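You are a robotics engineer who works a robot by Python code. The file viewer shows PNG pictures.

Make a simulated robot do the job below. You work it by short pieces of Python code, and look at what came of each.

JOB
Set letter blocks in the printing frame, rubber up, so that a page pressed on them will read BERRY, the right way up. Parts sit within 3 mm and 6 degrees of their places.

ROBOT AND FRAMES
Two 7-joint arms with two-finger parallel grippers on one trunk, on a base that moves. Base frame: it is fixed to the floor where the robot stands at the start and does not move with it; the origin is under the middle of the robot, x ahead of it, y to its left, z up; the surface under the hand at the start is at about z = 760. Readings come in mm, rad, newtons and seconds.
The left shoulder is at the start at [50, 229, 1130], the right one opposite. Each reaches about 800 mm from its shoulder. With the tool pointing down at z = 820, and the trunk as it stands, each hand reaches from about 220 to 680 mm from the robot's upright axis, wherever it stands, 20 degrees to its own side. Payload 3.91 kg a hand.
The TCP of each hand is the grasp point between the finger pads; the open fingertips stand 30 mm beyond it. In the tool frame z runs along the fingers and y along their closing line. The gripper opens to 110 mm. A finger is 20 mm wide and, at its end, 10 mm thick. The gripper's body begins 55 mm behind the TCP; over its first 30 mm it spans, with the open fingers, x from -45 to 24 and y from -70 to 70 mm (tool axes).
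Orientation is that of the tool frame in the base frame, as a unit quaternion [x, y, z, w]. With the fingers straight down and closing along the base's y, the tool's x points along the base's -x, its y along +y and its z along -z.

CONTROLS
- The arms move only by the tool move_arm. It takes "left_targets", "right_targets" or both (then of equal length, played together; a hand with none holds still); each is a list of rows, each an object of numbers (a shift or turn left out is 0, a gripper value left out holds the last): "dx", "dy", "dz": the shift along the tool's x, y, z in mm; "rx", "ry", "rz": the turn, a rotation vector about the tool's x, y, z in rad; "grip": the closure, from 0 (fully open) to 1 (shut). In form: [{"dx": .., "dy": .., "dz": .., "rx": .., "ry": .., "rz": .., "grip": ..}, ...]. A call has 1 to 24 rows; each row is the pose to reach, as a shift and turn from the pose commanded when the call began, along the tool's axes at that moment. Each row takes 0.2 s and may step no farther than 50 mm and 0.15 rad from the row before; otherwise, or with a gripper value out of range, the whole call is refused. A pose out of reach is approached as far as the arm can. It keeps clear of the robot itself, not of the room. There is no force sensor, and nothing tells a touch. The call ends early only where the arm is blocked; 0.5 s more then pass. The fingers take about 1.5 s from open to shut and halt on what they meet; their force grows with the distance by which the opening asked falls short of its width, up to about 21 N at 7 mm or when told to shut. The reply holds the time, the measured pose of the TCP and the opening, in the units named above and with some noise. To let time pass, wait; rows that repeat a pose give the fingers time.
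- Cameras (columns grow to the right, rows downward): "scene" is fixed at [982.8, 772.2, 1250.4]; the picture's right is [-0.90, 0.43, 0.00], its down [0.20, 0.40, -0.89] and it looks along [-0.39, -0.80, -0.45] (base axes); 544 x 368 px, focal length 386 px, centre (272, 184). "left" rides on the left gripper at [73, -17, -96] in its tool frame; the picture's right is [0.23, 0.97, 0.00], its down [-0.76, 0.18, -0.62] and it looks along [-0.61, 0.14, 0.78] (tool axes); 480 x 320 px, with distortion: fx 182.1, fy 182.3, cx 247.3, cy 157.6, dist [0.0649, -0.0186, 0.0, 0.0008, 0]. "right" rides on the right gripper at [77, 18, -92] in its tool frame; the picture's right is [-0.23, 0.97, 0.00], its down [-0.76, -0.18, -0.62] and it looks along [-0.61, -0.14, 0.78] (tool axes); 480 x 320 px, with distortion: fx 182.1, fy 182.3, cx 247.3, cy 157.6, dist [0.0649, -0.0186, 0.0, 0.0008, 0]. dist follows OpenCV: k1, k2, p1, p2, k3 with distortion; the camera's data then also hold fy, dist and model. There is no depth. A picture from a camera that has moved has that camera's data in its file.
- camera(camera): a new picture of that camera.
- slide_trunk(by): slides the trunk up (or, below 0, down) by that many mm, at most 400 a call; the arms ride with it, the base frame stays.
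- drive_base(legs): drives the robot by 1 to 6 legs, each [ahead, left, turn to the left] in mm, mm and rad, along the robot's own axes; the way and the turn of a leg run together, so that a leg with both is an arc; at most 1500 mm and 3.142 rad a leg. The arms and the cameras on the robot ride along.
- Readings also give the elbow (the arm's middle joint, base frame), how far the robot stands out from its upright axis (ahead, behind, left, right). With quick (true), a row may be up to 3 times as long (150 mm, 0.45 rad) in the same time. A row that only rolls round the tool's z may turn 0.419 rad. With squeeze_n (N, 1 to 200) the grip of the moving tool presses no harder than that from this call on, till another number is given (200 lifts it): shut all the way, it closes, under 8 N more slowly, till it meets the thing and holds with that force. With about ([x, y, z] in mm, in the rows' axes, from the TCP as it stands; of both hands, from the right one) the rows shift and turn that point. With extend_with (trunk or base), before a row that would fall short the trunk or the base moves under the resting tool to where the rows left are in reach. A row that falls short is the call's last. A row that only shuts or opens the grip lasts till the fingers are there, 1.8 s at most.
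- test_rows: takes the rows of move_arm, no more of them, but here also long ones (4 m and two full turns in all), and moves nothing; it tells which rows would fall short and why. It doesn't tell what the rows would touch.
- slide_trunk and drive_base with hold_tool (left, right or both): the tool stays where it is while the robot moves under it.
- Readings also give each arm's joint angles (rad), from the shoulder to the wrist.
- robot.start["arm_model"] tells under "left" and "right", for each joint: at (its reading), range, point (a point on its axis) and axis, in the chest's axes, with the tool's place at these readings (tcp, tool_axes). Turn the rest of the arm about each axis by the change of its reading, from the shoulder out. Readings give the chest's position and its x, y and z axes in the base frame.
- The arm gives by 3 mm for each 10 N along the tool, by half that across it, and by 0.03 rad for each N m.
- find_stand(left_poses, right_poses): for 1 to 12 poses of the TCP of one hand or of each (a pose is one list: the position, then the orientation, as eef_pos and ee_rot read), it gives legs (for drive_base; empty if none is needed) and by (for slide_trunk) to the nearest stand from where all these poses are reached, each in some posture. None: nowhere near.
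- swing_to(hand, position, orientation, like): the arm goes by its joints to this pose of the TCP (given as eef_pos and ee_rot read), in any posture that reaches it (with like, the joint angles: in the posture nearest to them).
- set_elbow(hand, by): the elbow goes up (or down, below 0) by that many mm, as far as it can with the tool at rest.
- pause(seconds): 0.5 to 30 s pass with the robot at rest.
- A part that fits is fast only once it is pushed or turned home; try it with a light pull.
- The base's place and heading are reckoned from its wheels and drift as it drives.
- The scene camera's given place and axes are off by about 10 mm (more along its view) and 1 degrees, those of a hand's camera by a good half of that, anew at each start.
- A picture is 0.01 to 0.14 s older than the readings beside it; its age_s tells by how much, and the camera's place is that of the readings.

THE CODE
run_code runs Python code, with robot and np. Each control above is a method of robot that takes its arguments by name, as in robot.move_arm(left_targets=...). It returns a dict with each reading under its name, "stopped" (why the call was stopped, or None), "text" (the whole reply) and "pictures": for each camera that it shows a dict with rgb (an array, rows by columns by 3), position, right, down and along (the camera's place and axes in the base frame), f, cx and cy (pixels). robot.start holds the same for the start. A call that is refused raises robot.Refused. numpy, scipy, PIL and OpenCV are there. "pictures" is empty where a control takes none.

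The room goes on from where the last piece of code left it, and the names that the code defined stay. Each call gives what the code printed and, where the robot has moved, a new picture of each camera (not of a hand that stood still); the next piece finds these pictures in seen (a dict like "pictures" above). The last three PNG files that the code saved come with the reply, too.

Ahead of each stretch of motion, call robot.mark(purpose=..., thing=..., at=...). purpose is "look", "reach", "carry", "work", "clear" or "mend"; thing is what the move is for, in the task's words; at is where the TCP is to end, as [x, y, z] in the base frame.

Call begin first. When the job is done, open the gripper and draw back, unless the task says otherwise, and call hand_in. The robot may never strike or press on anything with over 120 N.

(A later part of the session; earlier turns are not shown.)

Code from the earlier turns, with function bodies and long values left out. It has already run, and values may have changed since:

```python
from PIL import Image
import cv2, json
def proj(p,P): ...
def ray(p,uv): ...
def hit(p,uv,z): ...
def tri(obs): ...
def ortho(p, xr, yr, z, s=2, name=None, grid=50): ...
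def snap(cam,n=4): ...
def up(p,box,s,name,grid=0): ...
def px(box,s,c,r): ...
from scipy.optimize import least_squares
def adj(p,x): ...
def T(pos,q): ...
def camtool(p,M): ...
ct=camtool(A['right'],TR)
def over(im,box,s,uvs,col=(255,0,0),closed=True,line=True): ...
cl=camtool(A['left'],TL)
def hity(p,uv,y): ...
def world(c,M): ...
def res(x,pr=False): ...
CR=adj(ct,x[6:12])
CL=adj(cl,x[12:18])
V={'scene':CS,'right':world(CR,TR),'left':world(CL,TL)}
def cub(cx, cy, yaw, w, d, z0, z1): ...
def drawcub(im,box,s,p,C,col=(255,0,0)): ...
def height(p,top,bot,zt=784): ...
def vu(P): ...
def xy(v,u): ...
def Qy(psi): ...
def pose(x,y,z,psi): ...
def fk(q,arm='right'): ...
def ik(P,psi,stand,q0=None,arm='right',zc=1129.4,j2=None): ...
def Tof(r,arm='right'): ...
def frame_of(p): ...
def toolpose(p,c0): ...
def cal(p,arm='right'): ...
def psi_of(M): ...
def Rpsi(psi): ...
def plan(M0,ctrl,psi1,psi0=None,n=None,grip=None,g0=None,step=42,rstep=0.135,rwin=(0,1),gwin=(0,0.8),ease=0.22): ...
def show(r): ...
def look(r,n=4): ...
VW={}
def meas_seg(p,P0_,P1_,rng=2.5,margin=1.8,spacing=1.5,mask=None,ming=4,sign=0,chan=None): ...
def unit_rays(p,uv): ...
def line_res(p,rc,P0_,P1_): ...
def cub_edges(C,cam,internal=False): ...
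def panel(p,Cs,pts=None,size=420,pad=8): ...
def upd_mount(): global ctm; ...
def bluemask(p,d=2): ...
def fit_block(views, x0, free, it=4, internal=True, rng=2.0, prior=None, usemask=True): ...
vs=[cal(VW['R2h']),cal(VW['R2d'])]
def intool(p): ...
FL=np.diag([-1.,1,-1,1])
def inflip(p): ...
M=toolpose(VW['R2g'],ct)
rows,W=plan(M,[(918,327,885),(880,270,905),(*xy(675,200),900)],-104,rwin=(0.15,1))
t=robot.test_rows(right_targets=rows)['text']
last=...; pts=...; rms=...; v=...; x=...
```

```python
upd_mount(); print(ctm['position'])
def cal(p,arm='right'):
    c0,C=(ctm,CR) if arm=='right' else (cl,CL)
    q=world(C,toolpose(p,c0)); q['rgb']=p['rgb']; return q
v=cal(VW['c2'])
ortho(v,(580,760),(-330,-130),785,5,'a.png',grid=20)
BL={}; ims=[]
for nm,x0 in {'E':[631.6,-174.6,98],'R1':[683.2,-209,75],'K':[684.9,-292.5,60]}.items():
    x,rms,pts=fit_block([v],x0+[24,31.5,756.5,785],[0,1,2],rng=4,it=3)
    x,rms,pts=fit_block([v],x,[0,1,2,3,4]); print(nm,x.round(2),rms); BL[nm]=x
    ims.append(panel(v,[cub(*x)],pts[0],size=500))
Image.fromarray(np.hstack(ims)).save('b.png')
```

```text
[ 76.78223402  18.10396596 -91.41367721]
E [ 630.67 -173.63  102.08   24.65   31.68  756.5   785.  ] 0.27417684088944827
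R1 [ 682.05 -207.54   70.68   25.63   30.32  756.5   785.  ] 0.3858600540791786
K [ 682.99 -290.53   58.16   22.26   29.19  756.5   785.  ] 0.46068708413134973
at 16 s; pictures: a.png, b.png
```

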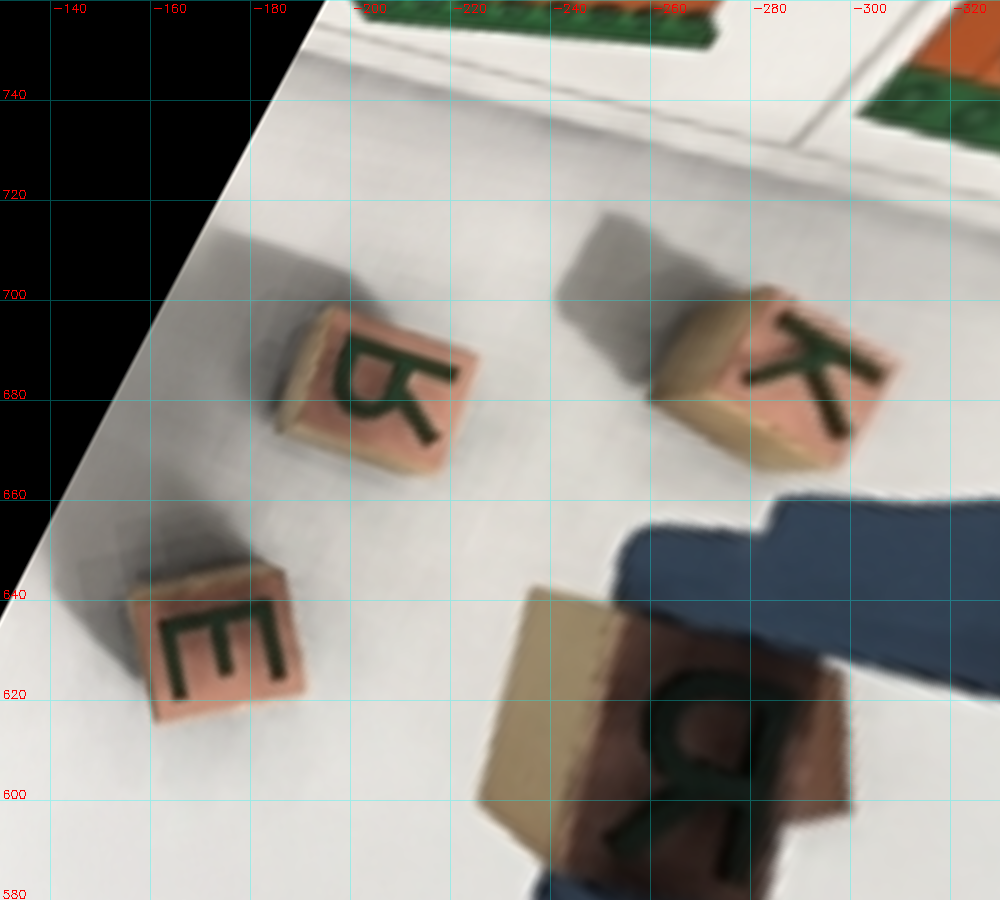

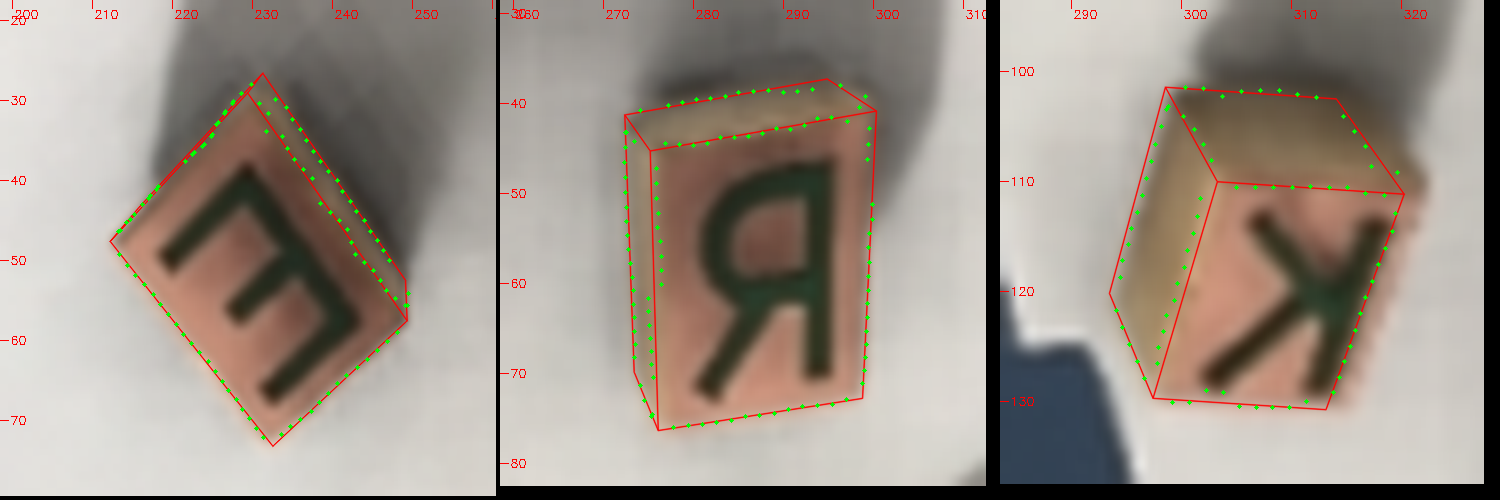

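```python
M=toolpose(VW['c2'],ctm); M[:3,3]=(M[:3,3]+np.array(last['right_eef_pos']))/2
rows,W=plan(M,[(562,-492,900),(559.3,-503.5,852)],-104); print(len(rows))
t=robot.test_rows(right_targets=rows)['text']; print(t)
if t.startswith('every'):
    last=robot.move_arm(right_targets=rows); show(last)
    VW['p3h']=look(last,6)
    ortho(cal(VW['p3h']),(490,650),(-610,-390),775,6,'a.png',grid=20)
    up(VW['p3h'],(180,10,340,180),6,'b.png',10)
```

```text
10
every row is in reach
{'stopped': None, 'time_s': 18.2, 'right_eef_pos': [560.6, -503.8, 850.1], 'right_ee_rot': [0.787, 0.617, 0.001, 0.001], 'right_width': 30.9, 'right_joint angles': [1.377, 1.892, -1.728, 1.635, -1.529, 1.223, -1.599], 'right_elbow': [293.3, -407.3, 1145.2], 'chest position': [321.9, 121.3, 1130.6], 'robot x, y, heading': [322.7, 122.1, 0.001]}
cam-derived TCP [ 559.  -502.8  850.7] psi -103.97 z axis [ 0.0076 -0.0003 -1.    ] | eef [560.6, -503.8, 850.1] -103.81 | mount [ 77.6  17.3 -92.3]
at 18 s; pictures: scene, right, a.png, b.png
```

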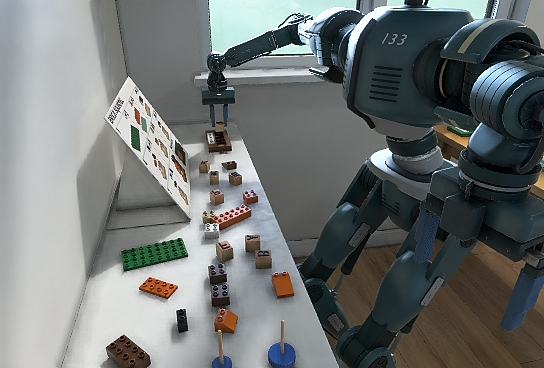

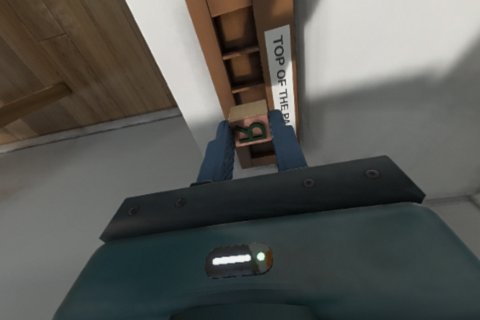

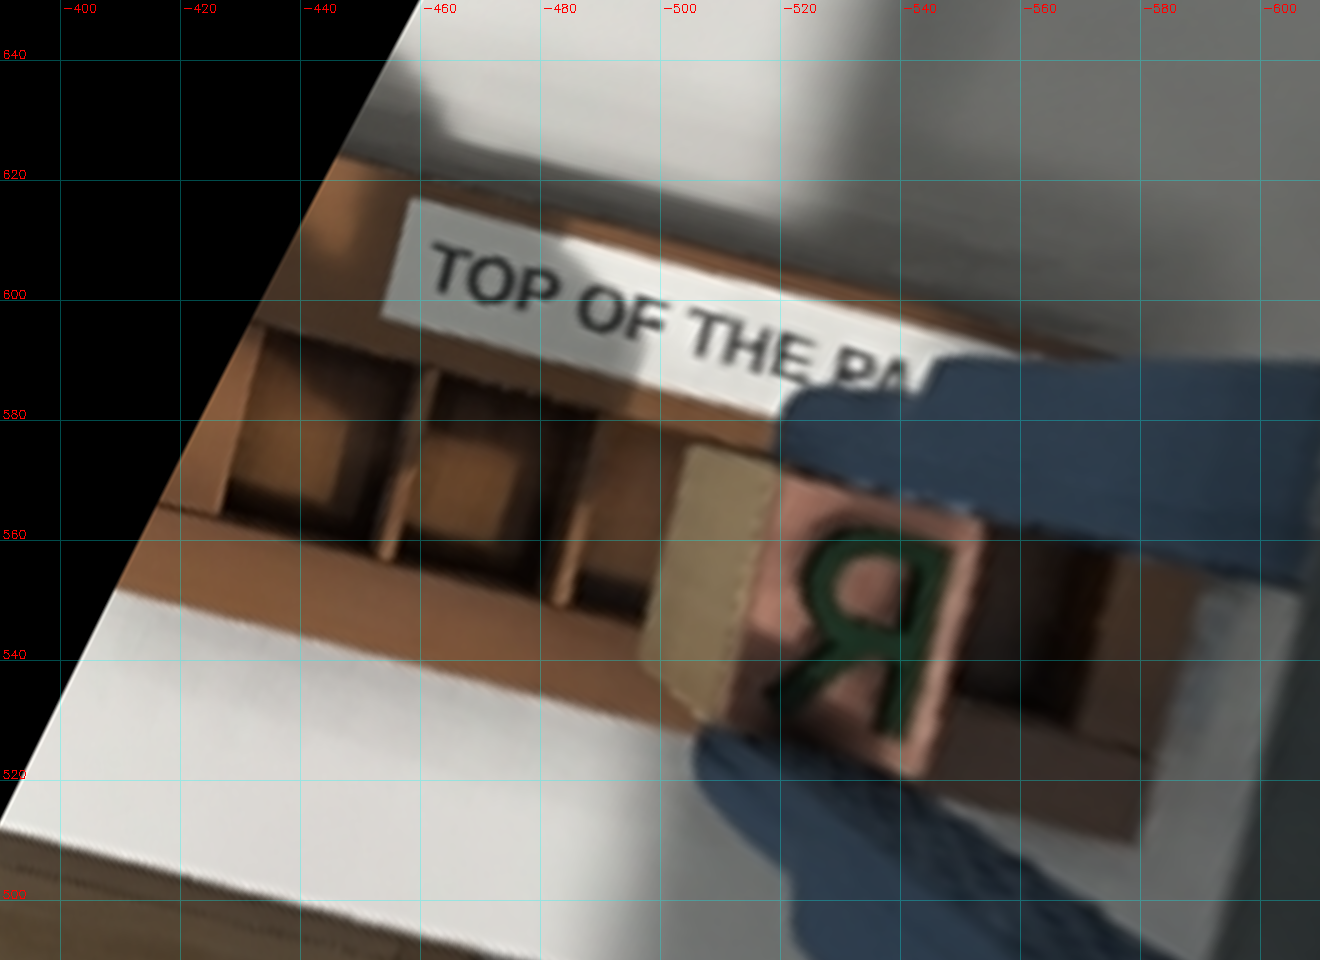

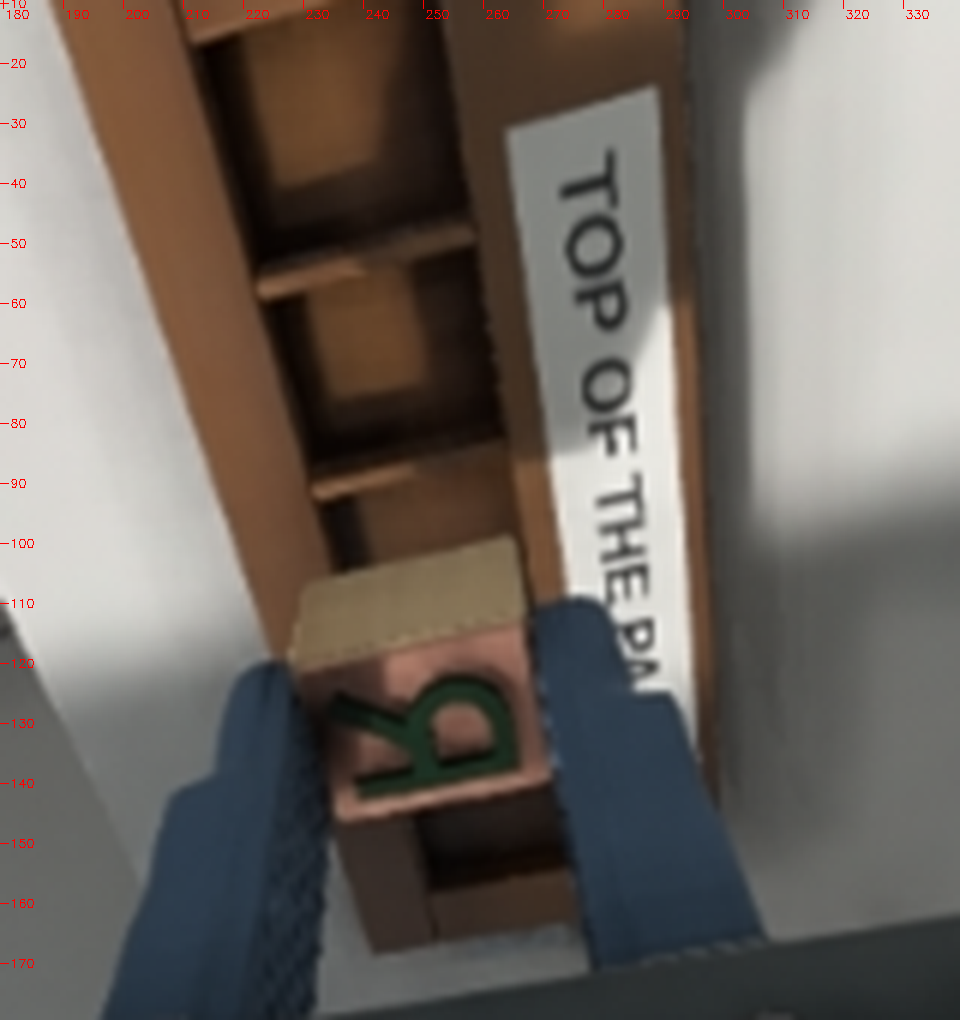

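```python
def lin(a): a=a/255.; return np.where(a<=0.04045,a/12.92,((a+0.055)/1.055)**2.4)
def fortho(p,c,ang,z,vr=(-45,50),ur=(-100,100),s=8,gain=1.0,grid=10):
    a=np.radians(ang); e1=np.array([np.cos(a),np.sin(a)]); e2=np.array([-np.sin(a),np.cos(a)])
    vs=np.arange(vr[1],vr[0],-1/s); us=np.arange(ur[1],ur[0],-1/s); U,Vv=np.meshgrid(us,vs)
    P=np.concatenate([np.array(c)+Vv[...,None]*e1+U[...,None]*e2,np.full(U.shape+(1,),z)],-1)
    uv=proj(p,P).astype(np.float32); im=cv2.remap(p['rgb'].astype(np.float32),uv[...,0],uv[...,1],cv2.INTER_CUBIC)
    raw=np.clip(im,0,255); im=np.ascontiguousarray((255*(raw/255)**(1/gain)).astype(np.uint8))
    if grid:
        for v_ in range(int(np.ceil(vr[0]/grid))*grid,vr[1],grid):
            r=int(round((vr[1]-v_)*s)); cv2.line(im,(0,r),(10,r),(255,0,0),1); cv2.putText(im,str(v_),(12,r+4),0,0.4,(255,0,0),1)
        for u_ in range(int(np.ceil(ur[0]/grid))*grid,ur[1],grid):
            r=int(round((ur[1]-u_)*s)); cv2.line(im,(r,0),(r,10),(255,0,0),1); cv2.putText(im,str(u_),(r-8,22),0,0.4,(255,0,0),1)
    return im,raw,vs,us
upd_mount()
v=cal(VW['p3h']); M=toolpose(VW['p3h'],ctm); print(M[:3,3])
im,raw,vs,us=fortho(v,(560,-503),-14,775,gain=1.5); Image.fromarray(im).save('a.png')
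im0,raw0,_,_=fortho(V['right'],(560,-503),-14,775,gain=1.5); Image.fromarray(im0).save('b.png')
def plot(curves,xr,name,yr=None,size=(1500,500),tick=5):
    W_,H_=size; im=np.full((H_,W_,3),255,np.uint8); cols=[(255,0,0),(0,150,0),(0,0,255),(200,120,0),(150,0,150),(0,150,150)]
    if yr is None: yr=(0,max(c[1].max() for c in curves))
    for t in np.arange(np.ceil(xr[0]/tick)*tick,xr[1],tick):
        c=int((t-xr[0])/(xr[1]-xr[0])*W_); cv2.line(im,(c,0),(c,H_),(220,220,220),1); cv2.putText(im,'%g'%t,(c+1,H_-4),0,0.35,(0,0,0),1)
    for (x_,y_),col in zip(curves,cols):
        pts=np.stack([(x_-xr[0])/(xr[1]-xr[0])*W_,H_-15-(y_-yr[0])/(yr[1]-yr[0])*(H_-20)],1); cv2.polylines(im,[np.round(pts*16).astype(np.int32)],False,col,1,cv2.LINE_AA,4)
    if name: Image.fromarray(im).save(name)
    return im
g=raw[...,0]
a=plot([(vs,g[:,(us>a_)&(us<b_)].mean(1)) for a_,b_ in [(50,70),(20,40),(3,10),(-70,-55)]],(-45,50),None,(0,220))
b=plot([(us,g[(vs>a_)&(vs<b_)].mean(0)) for a_,b_ in [(-13,-7),(-4,4),(8,14),(25,27)]],(-100,100),None,(0,220))
Image.fromarray(np.vstack([a,b])).save('c.png')
```

```text
[ 560.24464083 -502.67538775  850.67388191]
at 18 s; pictures: a.png, b.png, c.png
```

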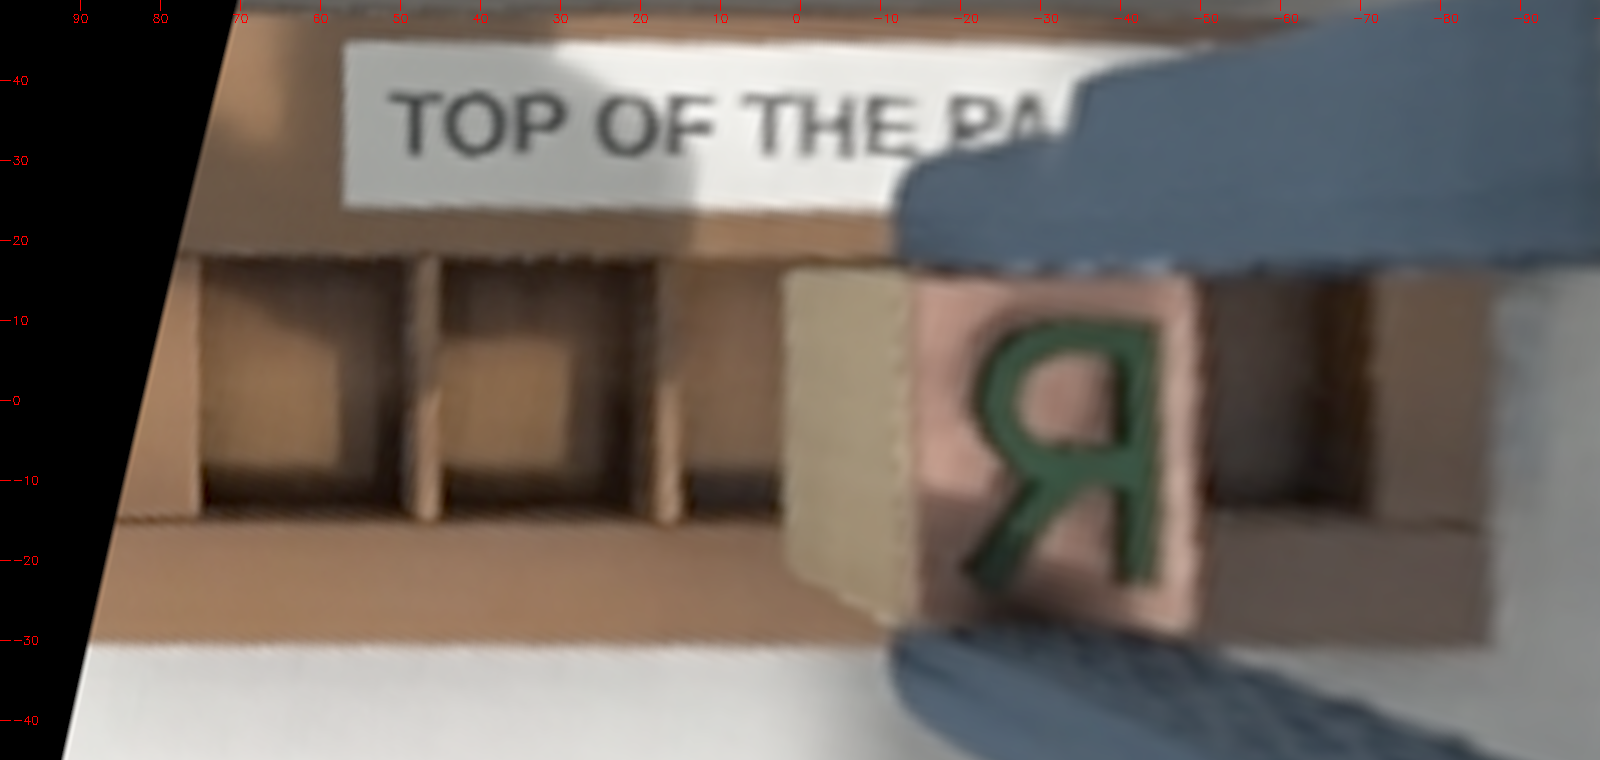

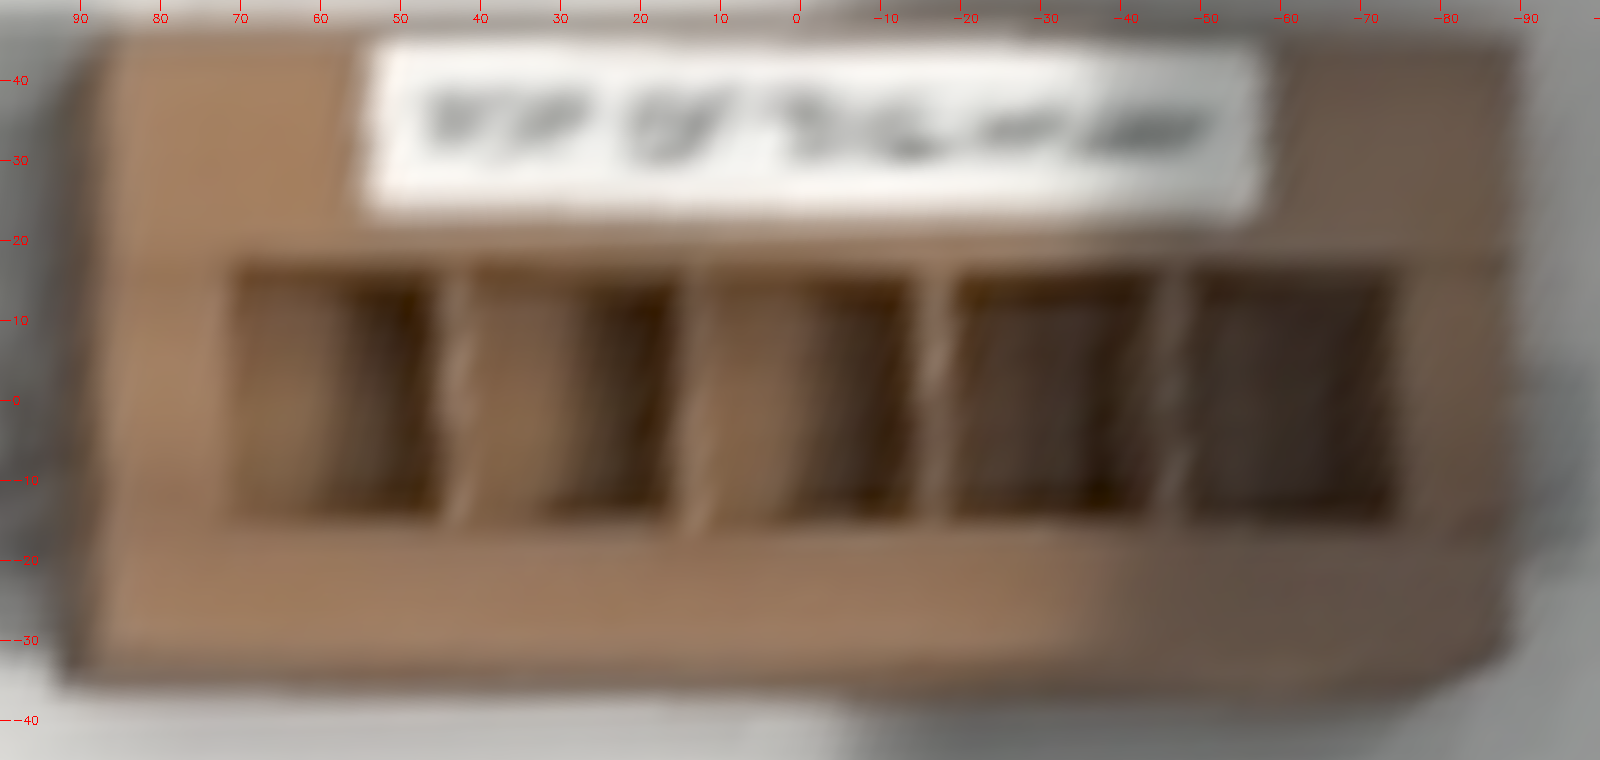

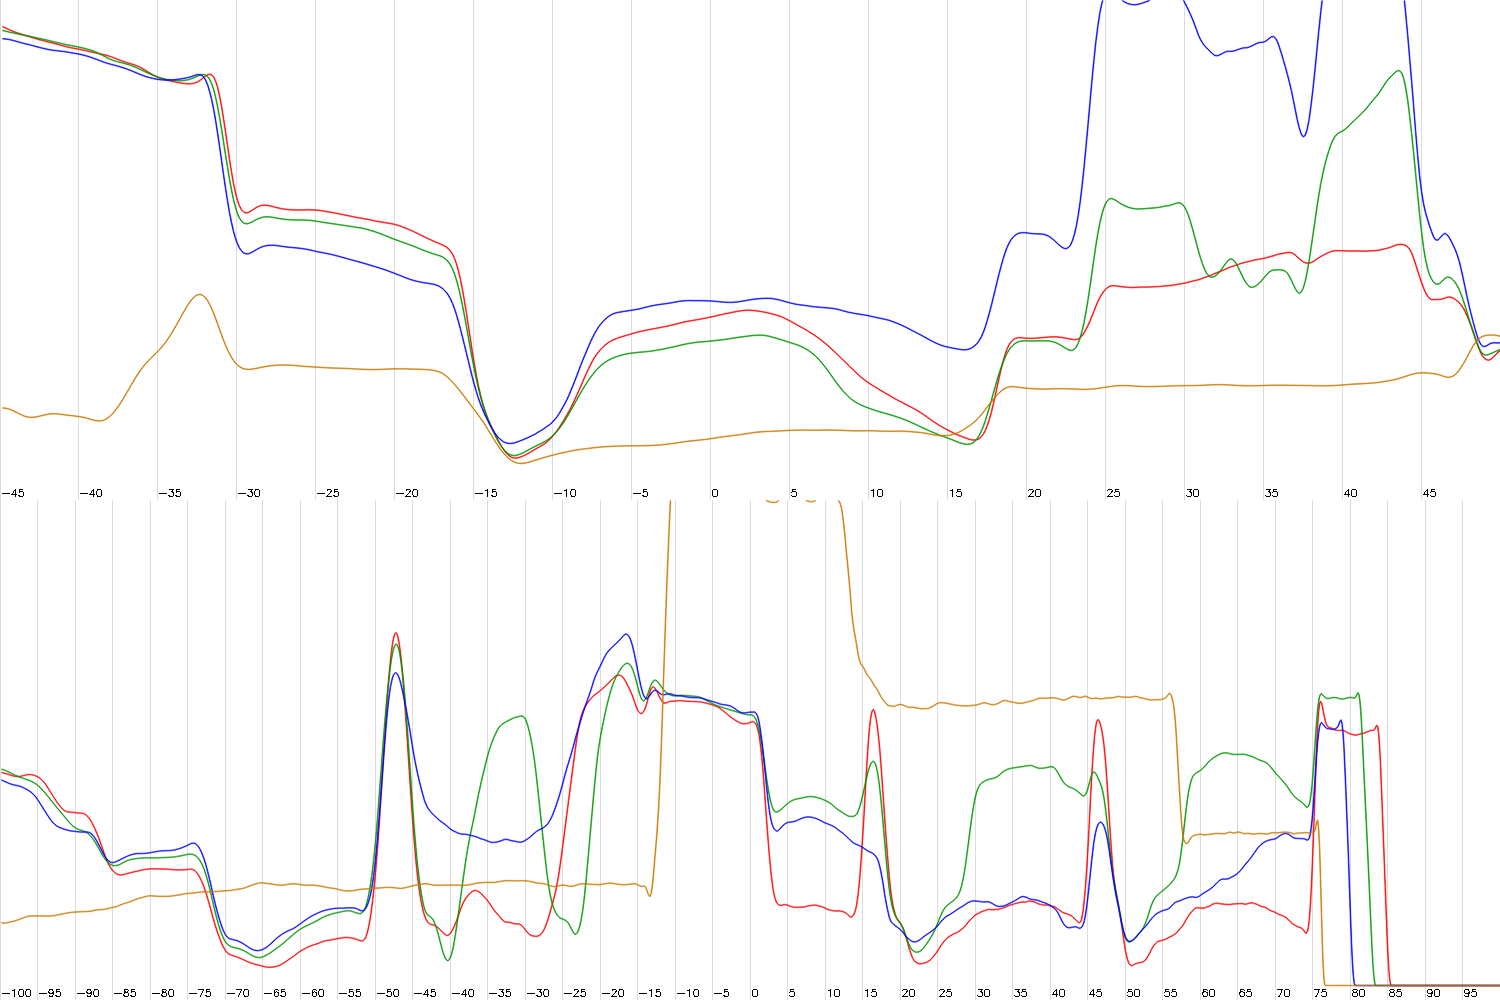

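```python
def nudge(M,dP,dpsi=0,n=3,lead=1.0,grip=None):
    rows=[]
    for i in range(1,n+1):
        t=i/n; s=t*t*(3-2*t)*0.6+0.4*t if n>1 else 1; sl=min(1,s/lead)
        d=M[:3,:3].T@np.array([dP[0]*sl,dP[1]*sl,dP[2]*s]); rv=M[:3,:3].T@np.array([0,0,np.radians(dpsi)*sl])
        row=dict(zip(['dx','dy','dz','rx','ry','rz'],[round(float(z),4) for z in np.r_[d,rv]]))
        if grip is not None: row['grip']=grip
        rows.append(row)
    return rows
M=toolpose(VW['p3h'],ctm)
d=xy(0.95,1.0)
last=robot.move_arm(right_targets=nudge(M,[d[0],d[1],827.5-M[2,3]],-0.75,n=3,lead=0.7)); show(last)
VW['p3a']=look(last,6)
def report(key,c=(560,-503),ang=-14.35,zr=775,blk=None,name='a.png',ur=(-60,80)):
    p=VW[key]; v=cal(p); M=toolpose(p,ctm)
    im,raw,vs,us=fortho(v,c,ang,zr,vr=(-40,45),ur=ur,s=10,gain=1.5)
    if blk is not None:
        Cb=cub(*blk); Cw=(Cb@FL[:3,:3].T)@M[:3,:3].T+M[:3,3]
        a=np.radians(ang); E=np.array([[np.cos(a),np.sin(a)],[-np.sin(a),np.cos(a)]])
        q=(Cw[4:,:2]-c)@E.T; print('block bottom centre v,u',q.mean(0).round(2),'z',Cw[4:,2].mean().round(1),'yaw',np.degrees(np.arctan2(*(q[0]-q[3])[::-1])).round(2))
        cv2.polylines(im,[np.round(np.stack([(ur[1]-q[:,1])*10,(45-q[:,0])*10],1)*16).astype(np.int32)],True,(0,255,0),1,cv2.LINE_AA,4)
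    Image.fromarray(im).save(name); return raw,vs,us
vv=inflip(VW['p3a'])
xb,rms,pts=fit_block([vv],[0,0,90,24.2,31.5,-48,-20],[0,1,2,3,5]); print(xb.round(2),rms)
raw,vs,us=report('p3a',blk=xb)
g=raw[...,0]
a=plot([(vs,g[:,(us>a_)&(us<b_)].mean(1)) for a_,b_ in [(50,65),(20,40),(3,10)]],(-40,45),None,(0,220))
b=plot([(us,g[(vs>a_)&(vs<b_)].mean(0)) for a_,b_ in [(-13,-7),(-4,4),(8,14),(25,27)]],(-60,80),None,(0,220))
Image.fromarray(np.vstack([a,b])).save('c.png')
```

```text
{'stopped': None, 'time_s': 19.2, 'right_eef_pos': [560.9, -503.8, 828.4], 'right_ee_rot': [0.792, 0.611, 0.0, 0.001], 'right_width': 30.9, 'right_joint angles': [1.353, 1.862, -1.784, 1.614, -1.522, 1.145, -1.581], 'right_elbow': [301.0, -413.9, 1140.9], 'chest position': [321.9, 121.3, 1130.6], 'robot x, y, heading': [322.7, 122.1, 0.001]}
cam-derived TCP [ 558.6 -501.2  827.8] psi -104.88 z axis [ 0.0031 -0.0004 -1.    ] | eef [560.9, -503.8, 828.4] -104.7 | mount [ 78.9  16.5 -91.2]
[  0.25  -0.51  89.42  24.11  31.5  -49.51 -20.  ] 0.3469824757869015
block bottom centre v,u [-1.11  1.63] z 778.3 yaw -1.03
at 19 s; pictures: scene, right, a.png, c.png
```

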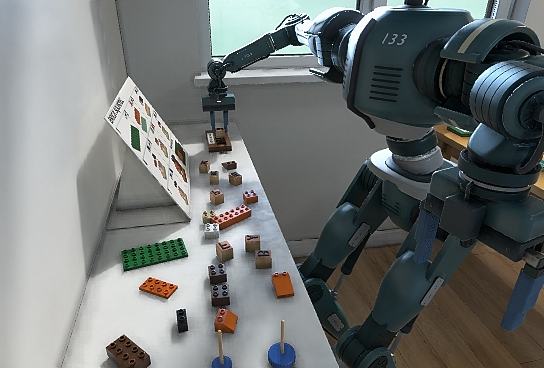

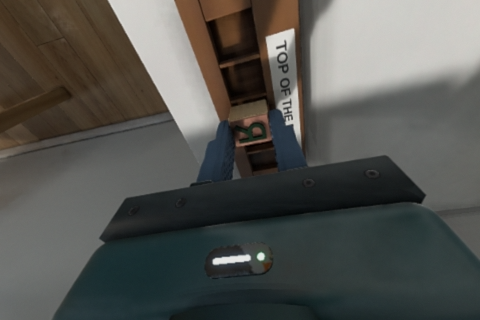

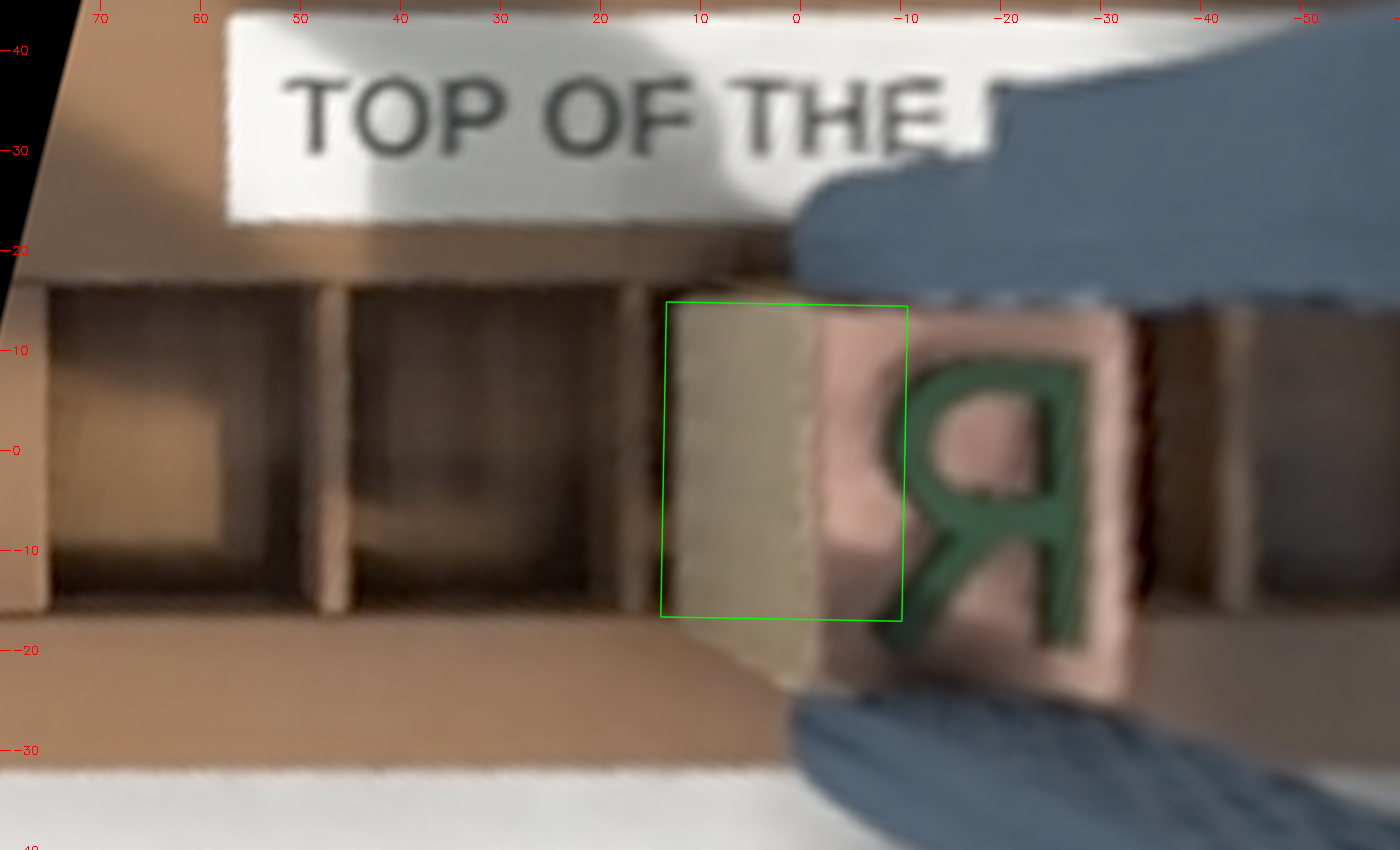

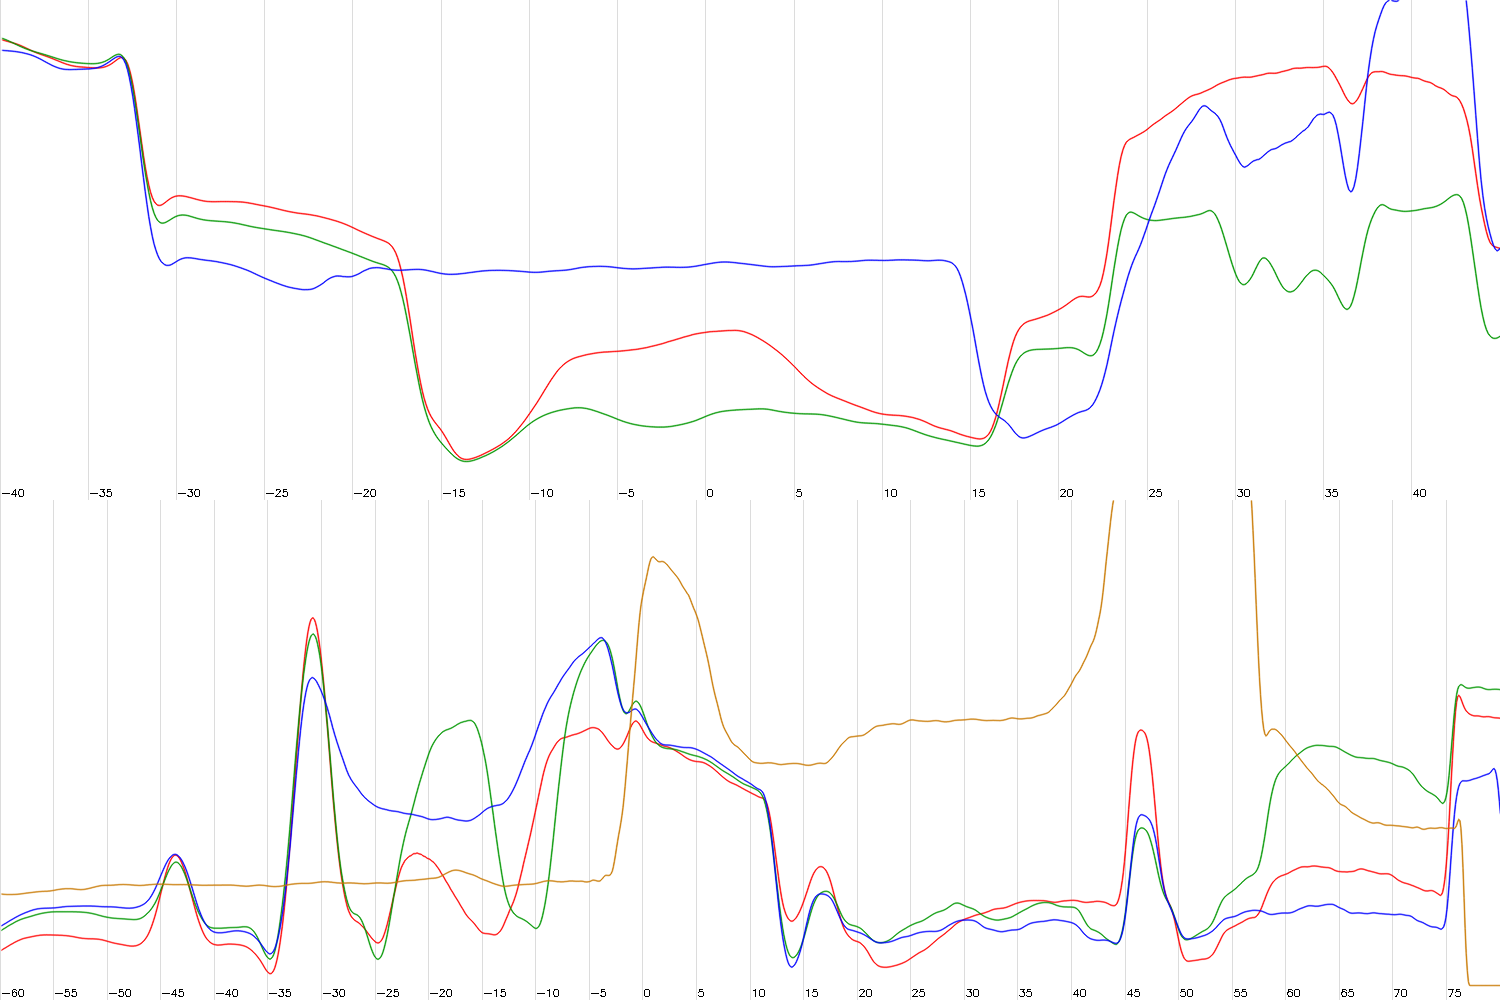

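```python
M=toolpose(VW['p3a'],ctm); d=xy(1.0,0.15)
last=robot.move_arm(right_targets=nudge(M,[d[0],d[1],-1.5],0.2,n=1)); show(last)
VW['p3b']=look(last,6)
XB=np.array([-0.06,-0.15,90.2,24.2,31.5,-49,-20])
def prof(key,blk,c=(560,-503),ang=-14.35,ur=(-60,80),vb=[(50,65),(20,40),(3,10)]):
    raw,vs,us=report(key,c=c,ang=ang,blk=blk,ur=ur)
    g=raw[...,0]; out=[]
    for a_,b_ in vb:
        y=g[:,(us>a_)&(us<b_)].mean(1); d=np.gradient(y)
        def e(lo,hi,sg): m=(vs>lo)&(vs<hi); return vs[m][np.argmax(sg*d[m])].round(2)
        print('u',(a_,b_),'outer',e(-36,-27,1),'near',e(-20,-12.5,1),'far',e(13,20.5,-1),'label',e(20.5,27,-1))
    a=plot([(vs,g[:,(us>a_)&(us<b_)].mean(1)) for a_,b_ in vb],(-40,45),None,(0,220),size=(1400,350))
    b=plot([(us,g[(vs>a_)&(vs<b_)].mean(0)) for a_,b_ in [(-13,-7),(-4,4),(8,14)]],ur,None,(0,220),size=(1400,350))
    Image.fromarray(np.vstack([a,b])).save('c.png')
prof('p3b',XB)
```

```text
{'stopped': None, 'time_s': 19.7, 'right_eef_pos': [562.2, -503.2, 826.7], 'right_ee_rot': [0.792, 0.611, 0.0, 0.001], 'right_width': 30.9, 'right_joint angles': [1.351, 1.857, -1.785, 1.609, -1.52, 1.141, -1.583], 'right_elbow': [302.7, -409.3, 1139.9], 'chest position': [321.9, 121.3, 1130.6], 'robot x, y, heading': [322.7, 122.1, 0.001]}
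cam-derived TCP [ 560.1 -503.1  828.2] psi -104.7 z axis [ 0.0052 -0.0028 -1.    ] | eef [562.2, -503.2, 826.7] -104.7 | mount [ 76.8  16.9 -93.2]
block bottom centre v,u [1.29 0.45] z 779.2 yaw -0.06
u (50, 65) outer -31.6 near -16.1 far 17.7 label 23.9
u (20, 40) outer -31.5 near -15.9 far 17.7 label 23.9
u (3, 10) outer -31.4 near -16.4 far 20.3 label 24.1
at 20 s; pictures: scene, a.png, c.png
```

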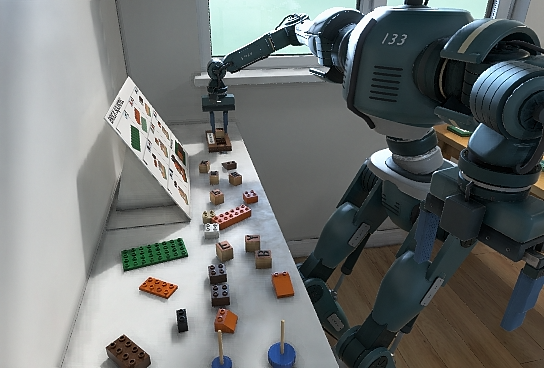

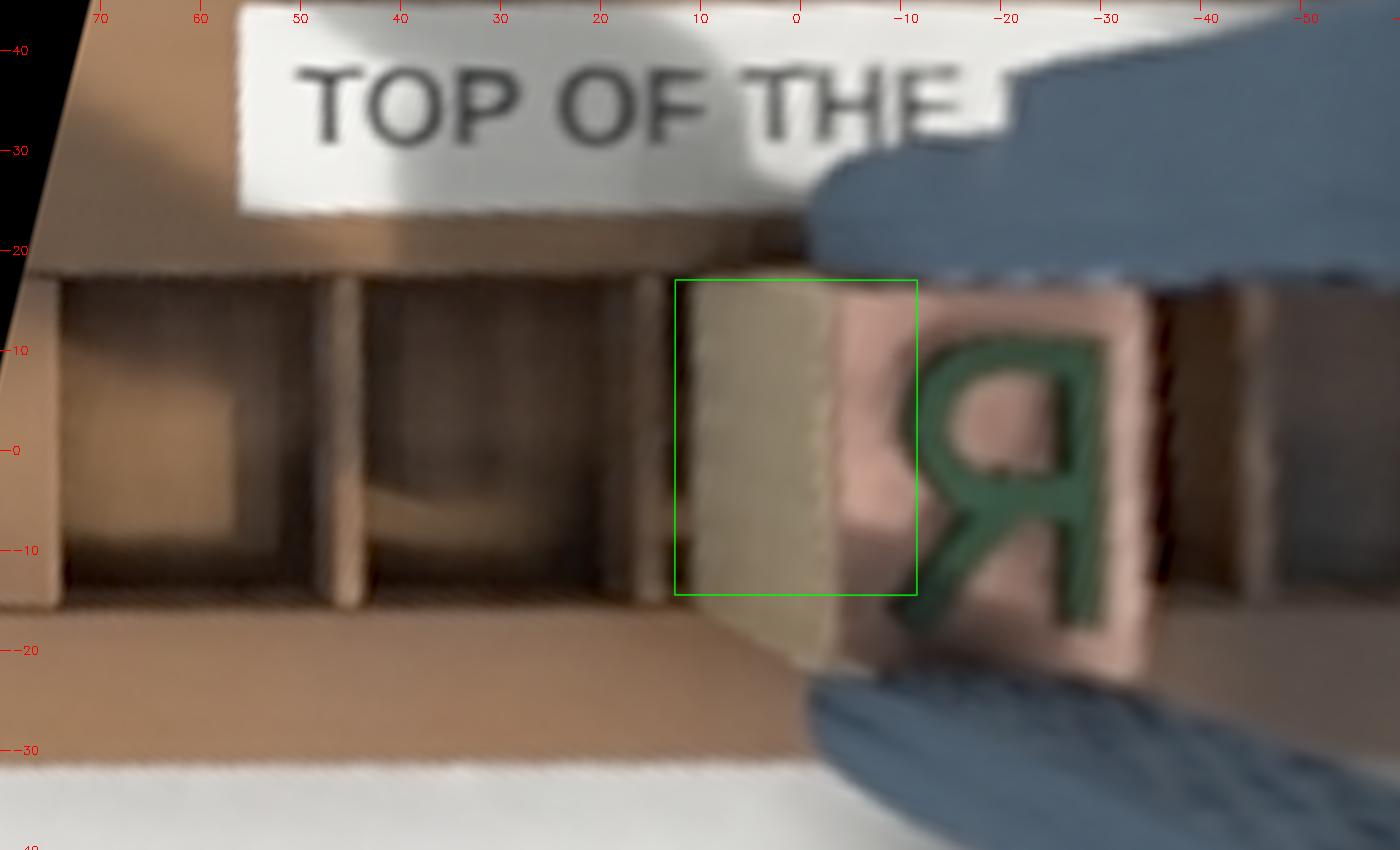

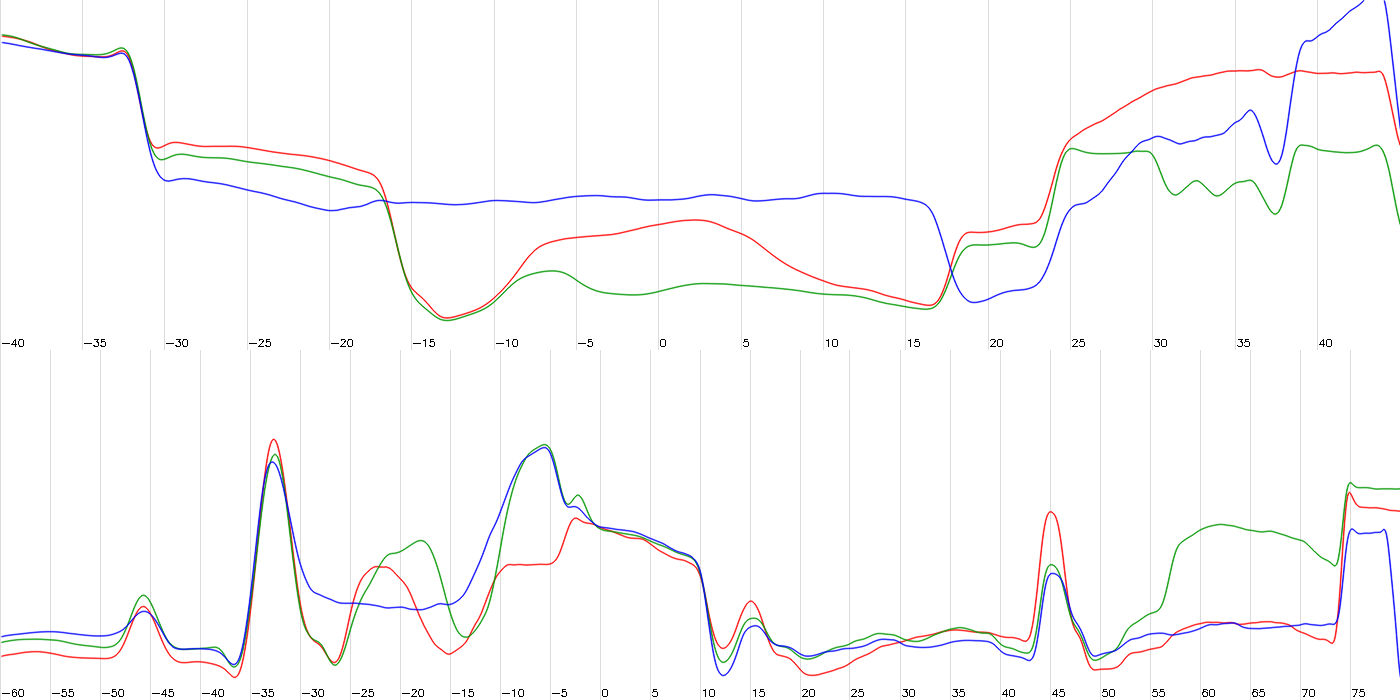

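```python
M=toolpose(VW['p3b'],ctm); d=xy(-0.25,0.1)
last=robot.move_arm(right_targets=nudge(M,[d[0],d[1],-16.2],0,n=4,lead=0.3)); show(last)
VW['p3c']=look(last,6)
vv=inflip(VW['p3c'])
a=up(VW['p3b'],(205,70,300,165),8,None,10); b=up(VW['p3c'],(205,70,300,165),8,None,10)
Image.fromarray(np.hstack([a,b])).save('b.png')
prof('p3c',XB)
```

```text
{'stopped': None, 'time_s': 20.7, 'right_eef_pos': [561.9, -502.4, 815.0], 'right_ee_rot': [0.792, 0.611, 0.0, 0.001], 'right_width': 30.9, 'right_joint angles': [1.335, 1.834, -1.815, 1.59, -1.511, 1.098, -1.583], 'right_elbow': [306.4, -413.8, 1141.6], 'chest position': [320.7, 120.3, 1128.1], 'robot x, y, heading': [322.6, 122.1, 0.001]}
cam-derived TCP [ 562.3 -502.3  814.9] psi -104.65 z axis [ 0.0036 -0.0012 -1.    ] | eef [561.9, -502.4, 815.0] -104.7 | mount [ 77.3  19.4 -91.6]
block bottom centre v,u [3.16 1.74] z 765.9 yaw -0.02
u (50, 65) outer -29.8 near -14.3 far 19.3 label 25.5
u (20, 40) outer -29.7 near -14.2 far 19.4 label 25.5
u (3, 10) outer -29.6 near -19.9 far 13.3 label 25.6
at 21 s; pictures: scene, right, b.png, a.png, c.png
```

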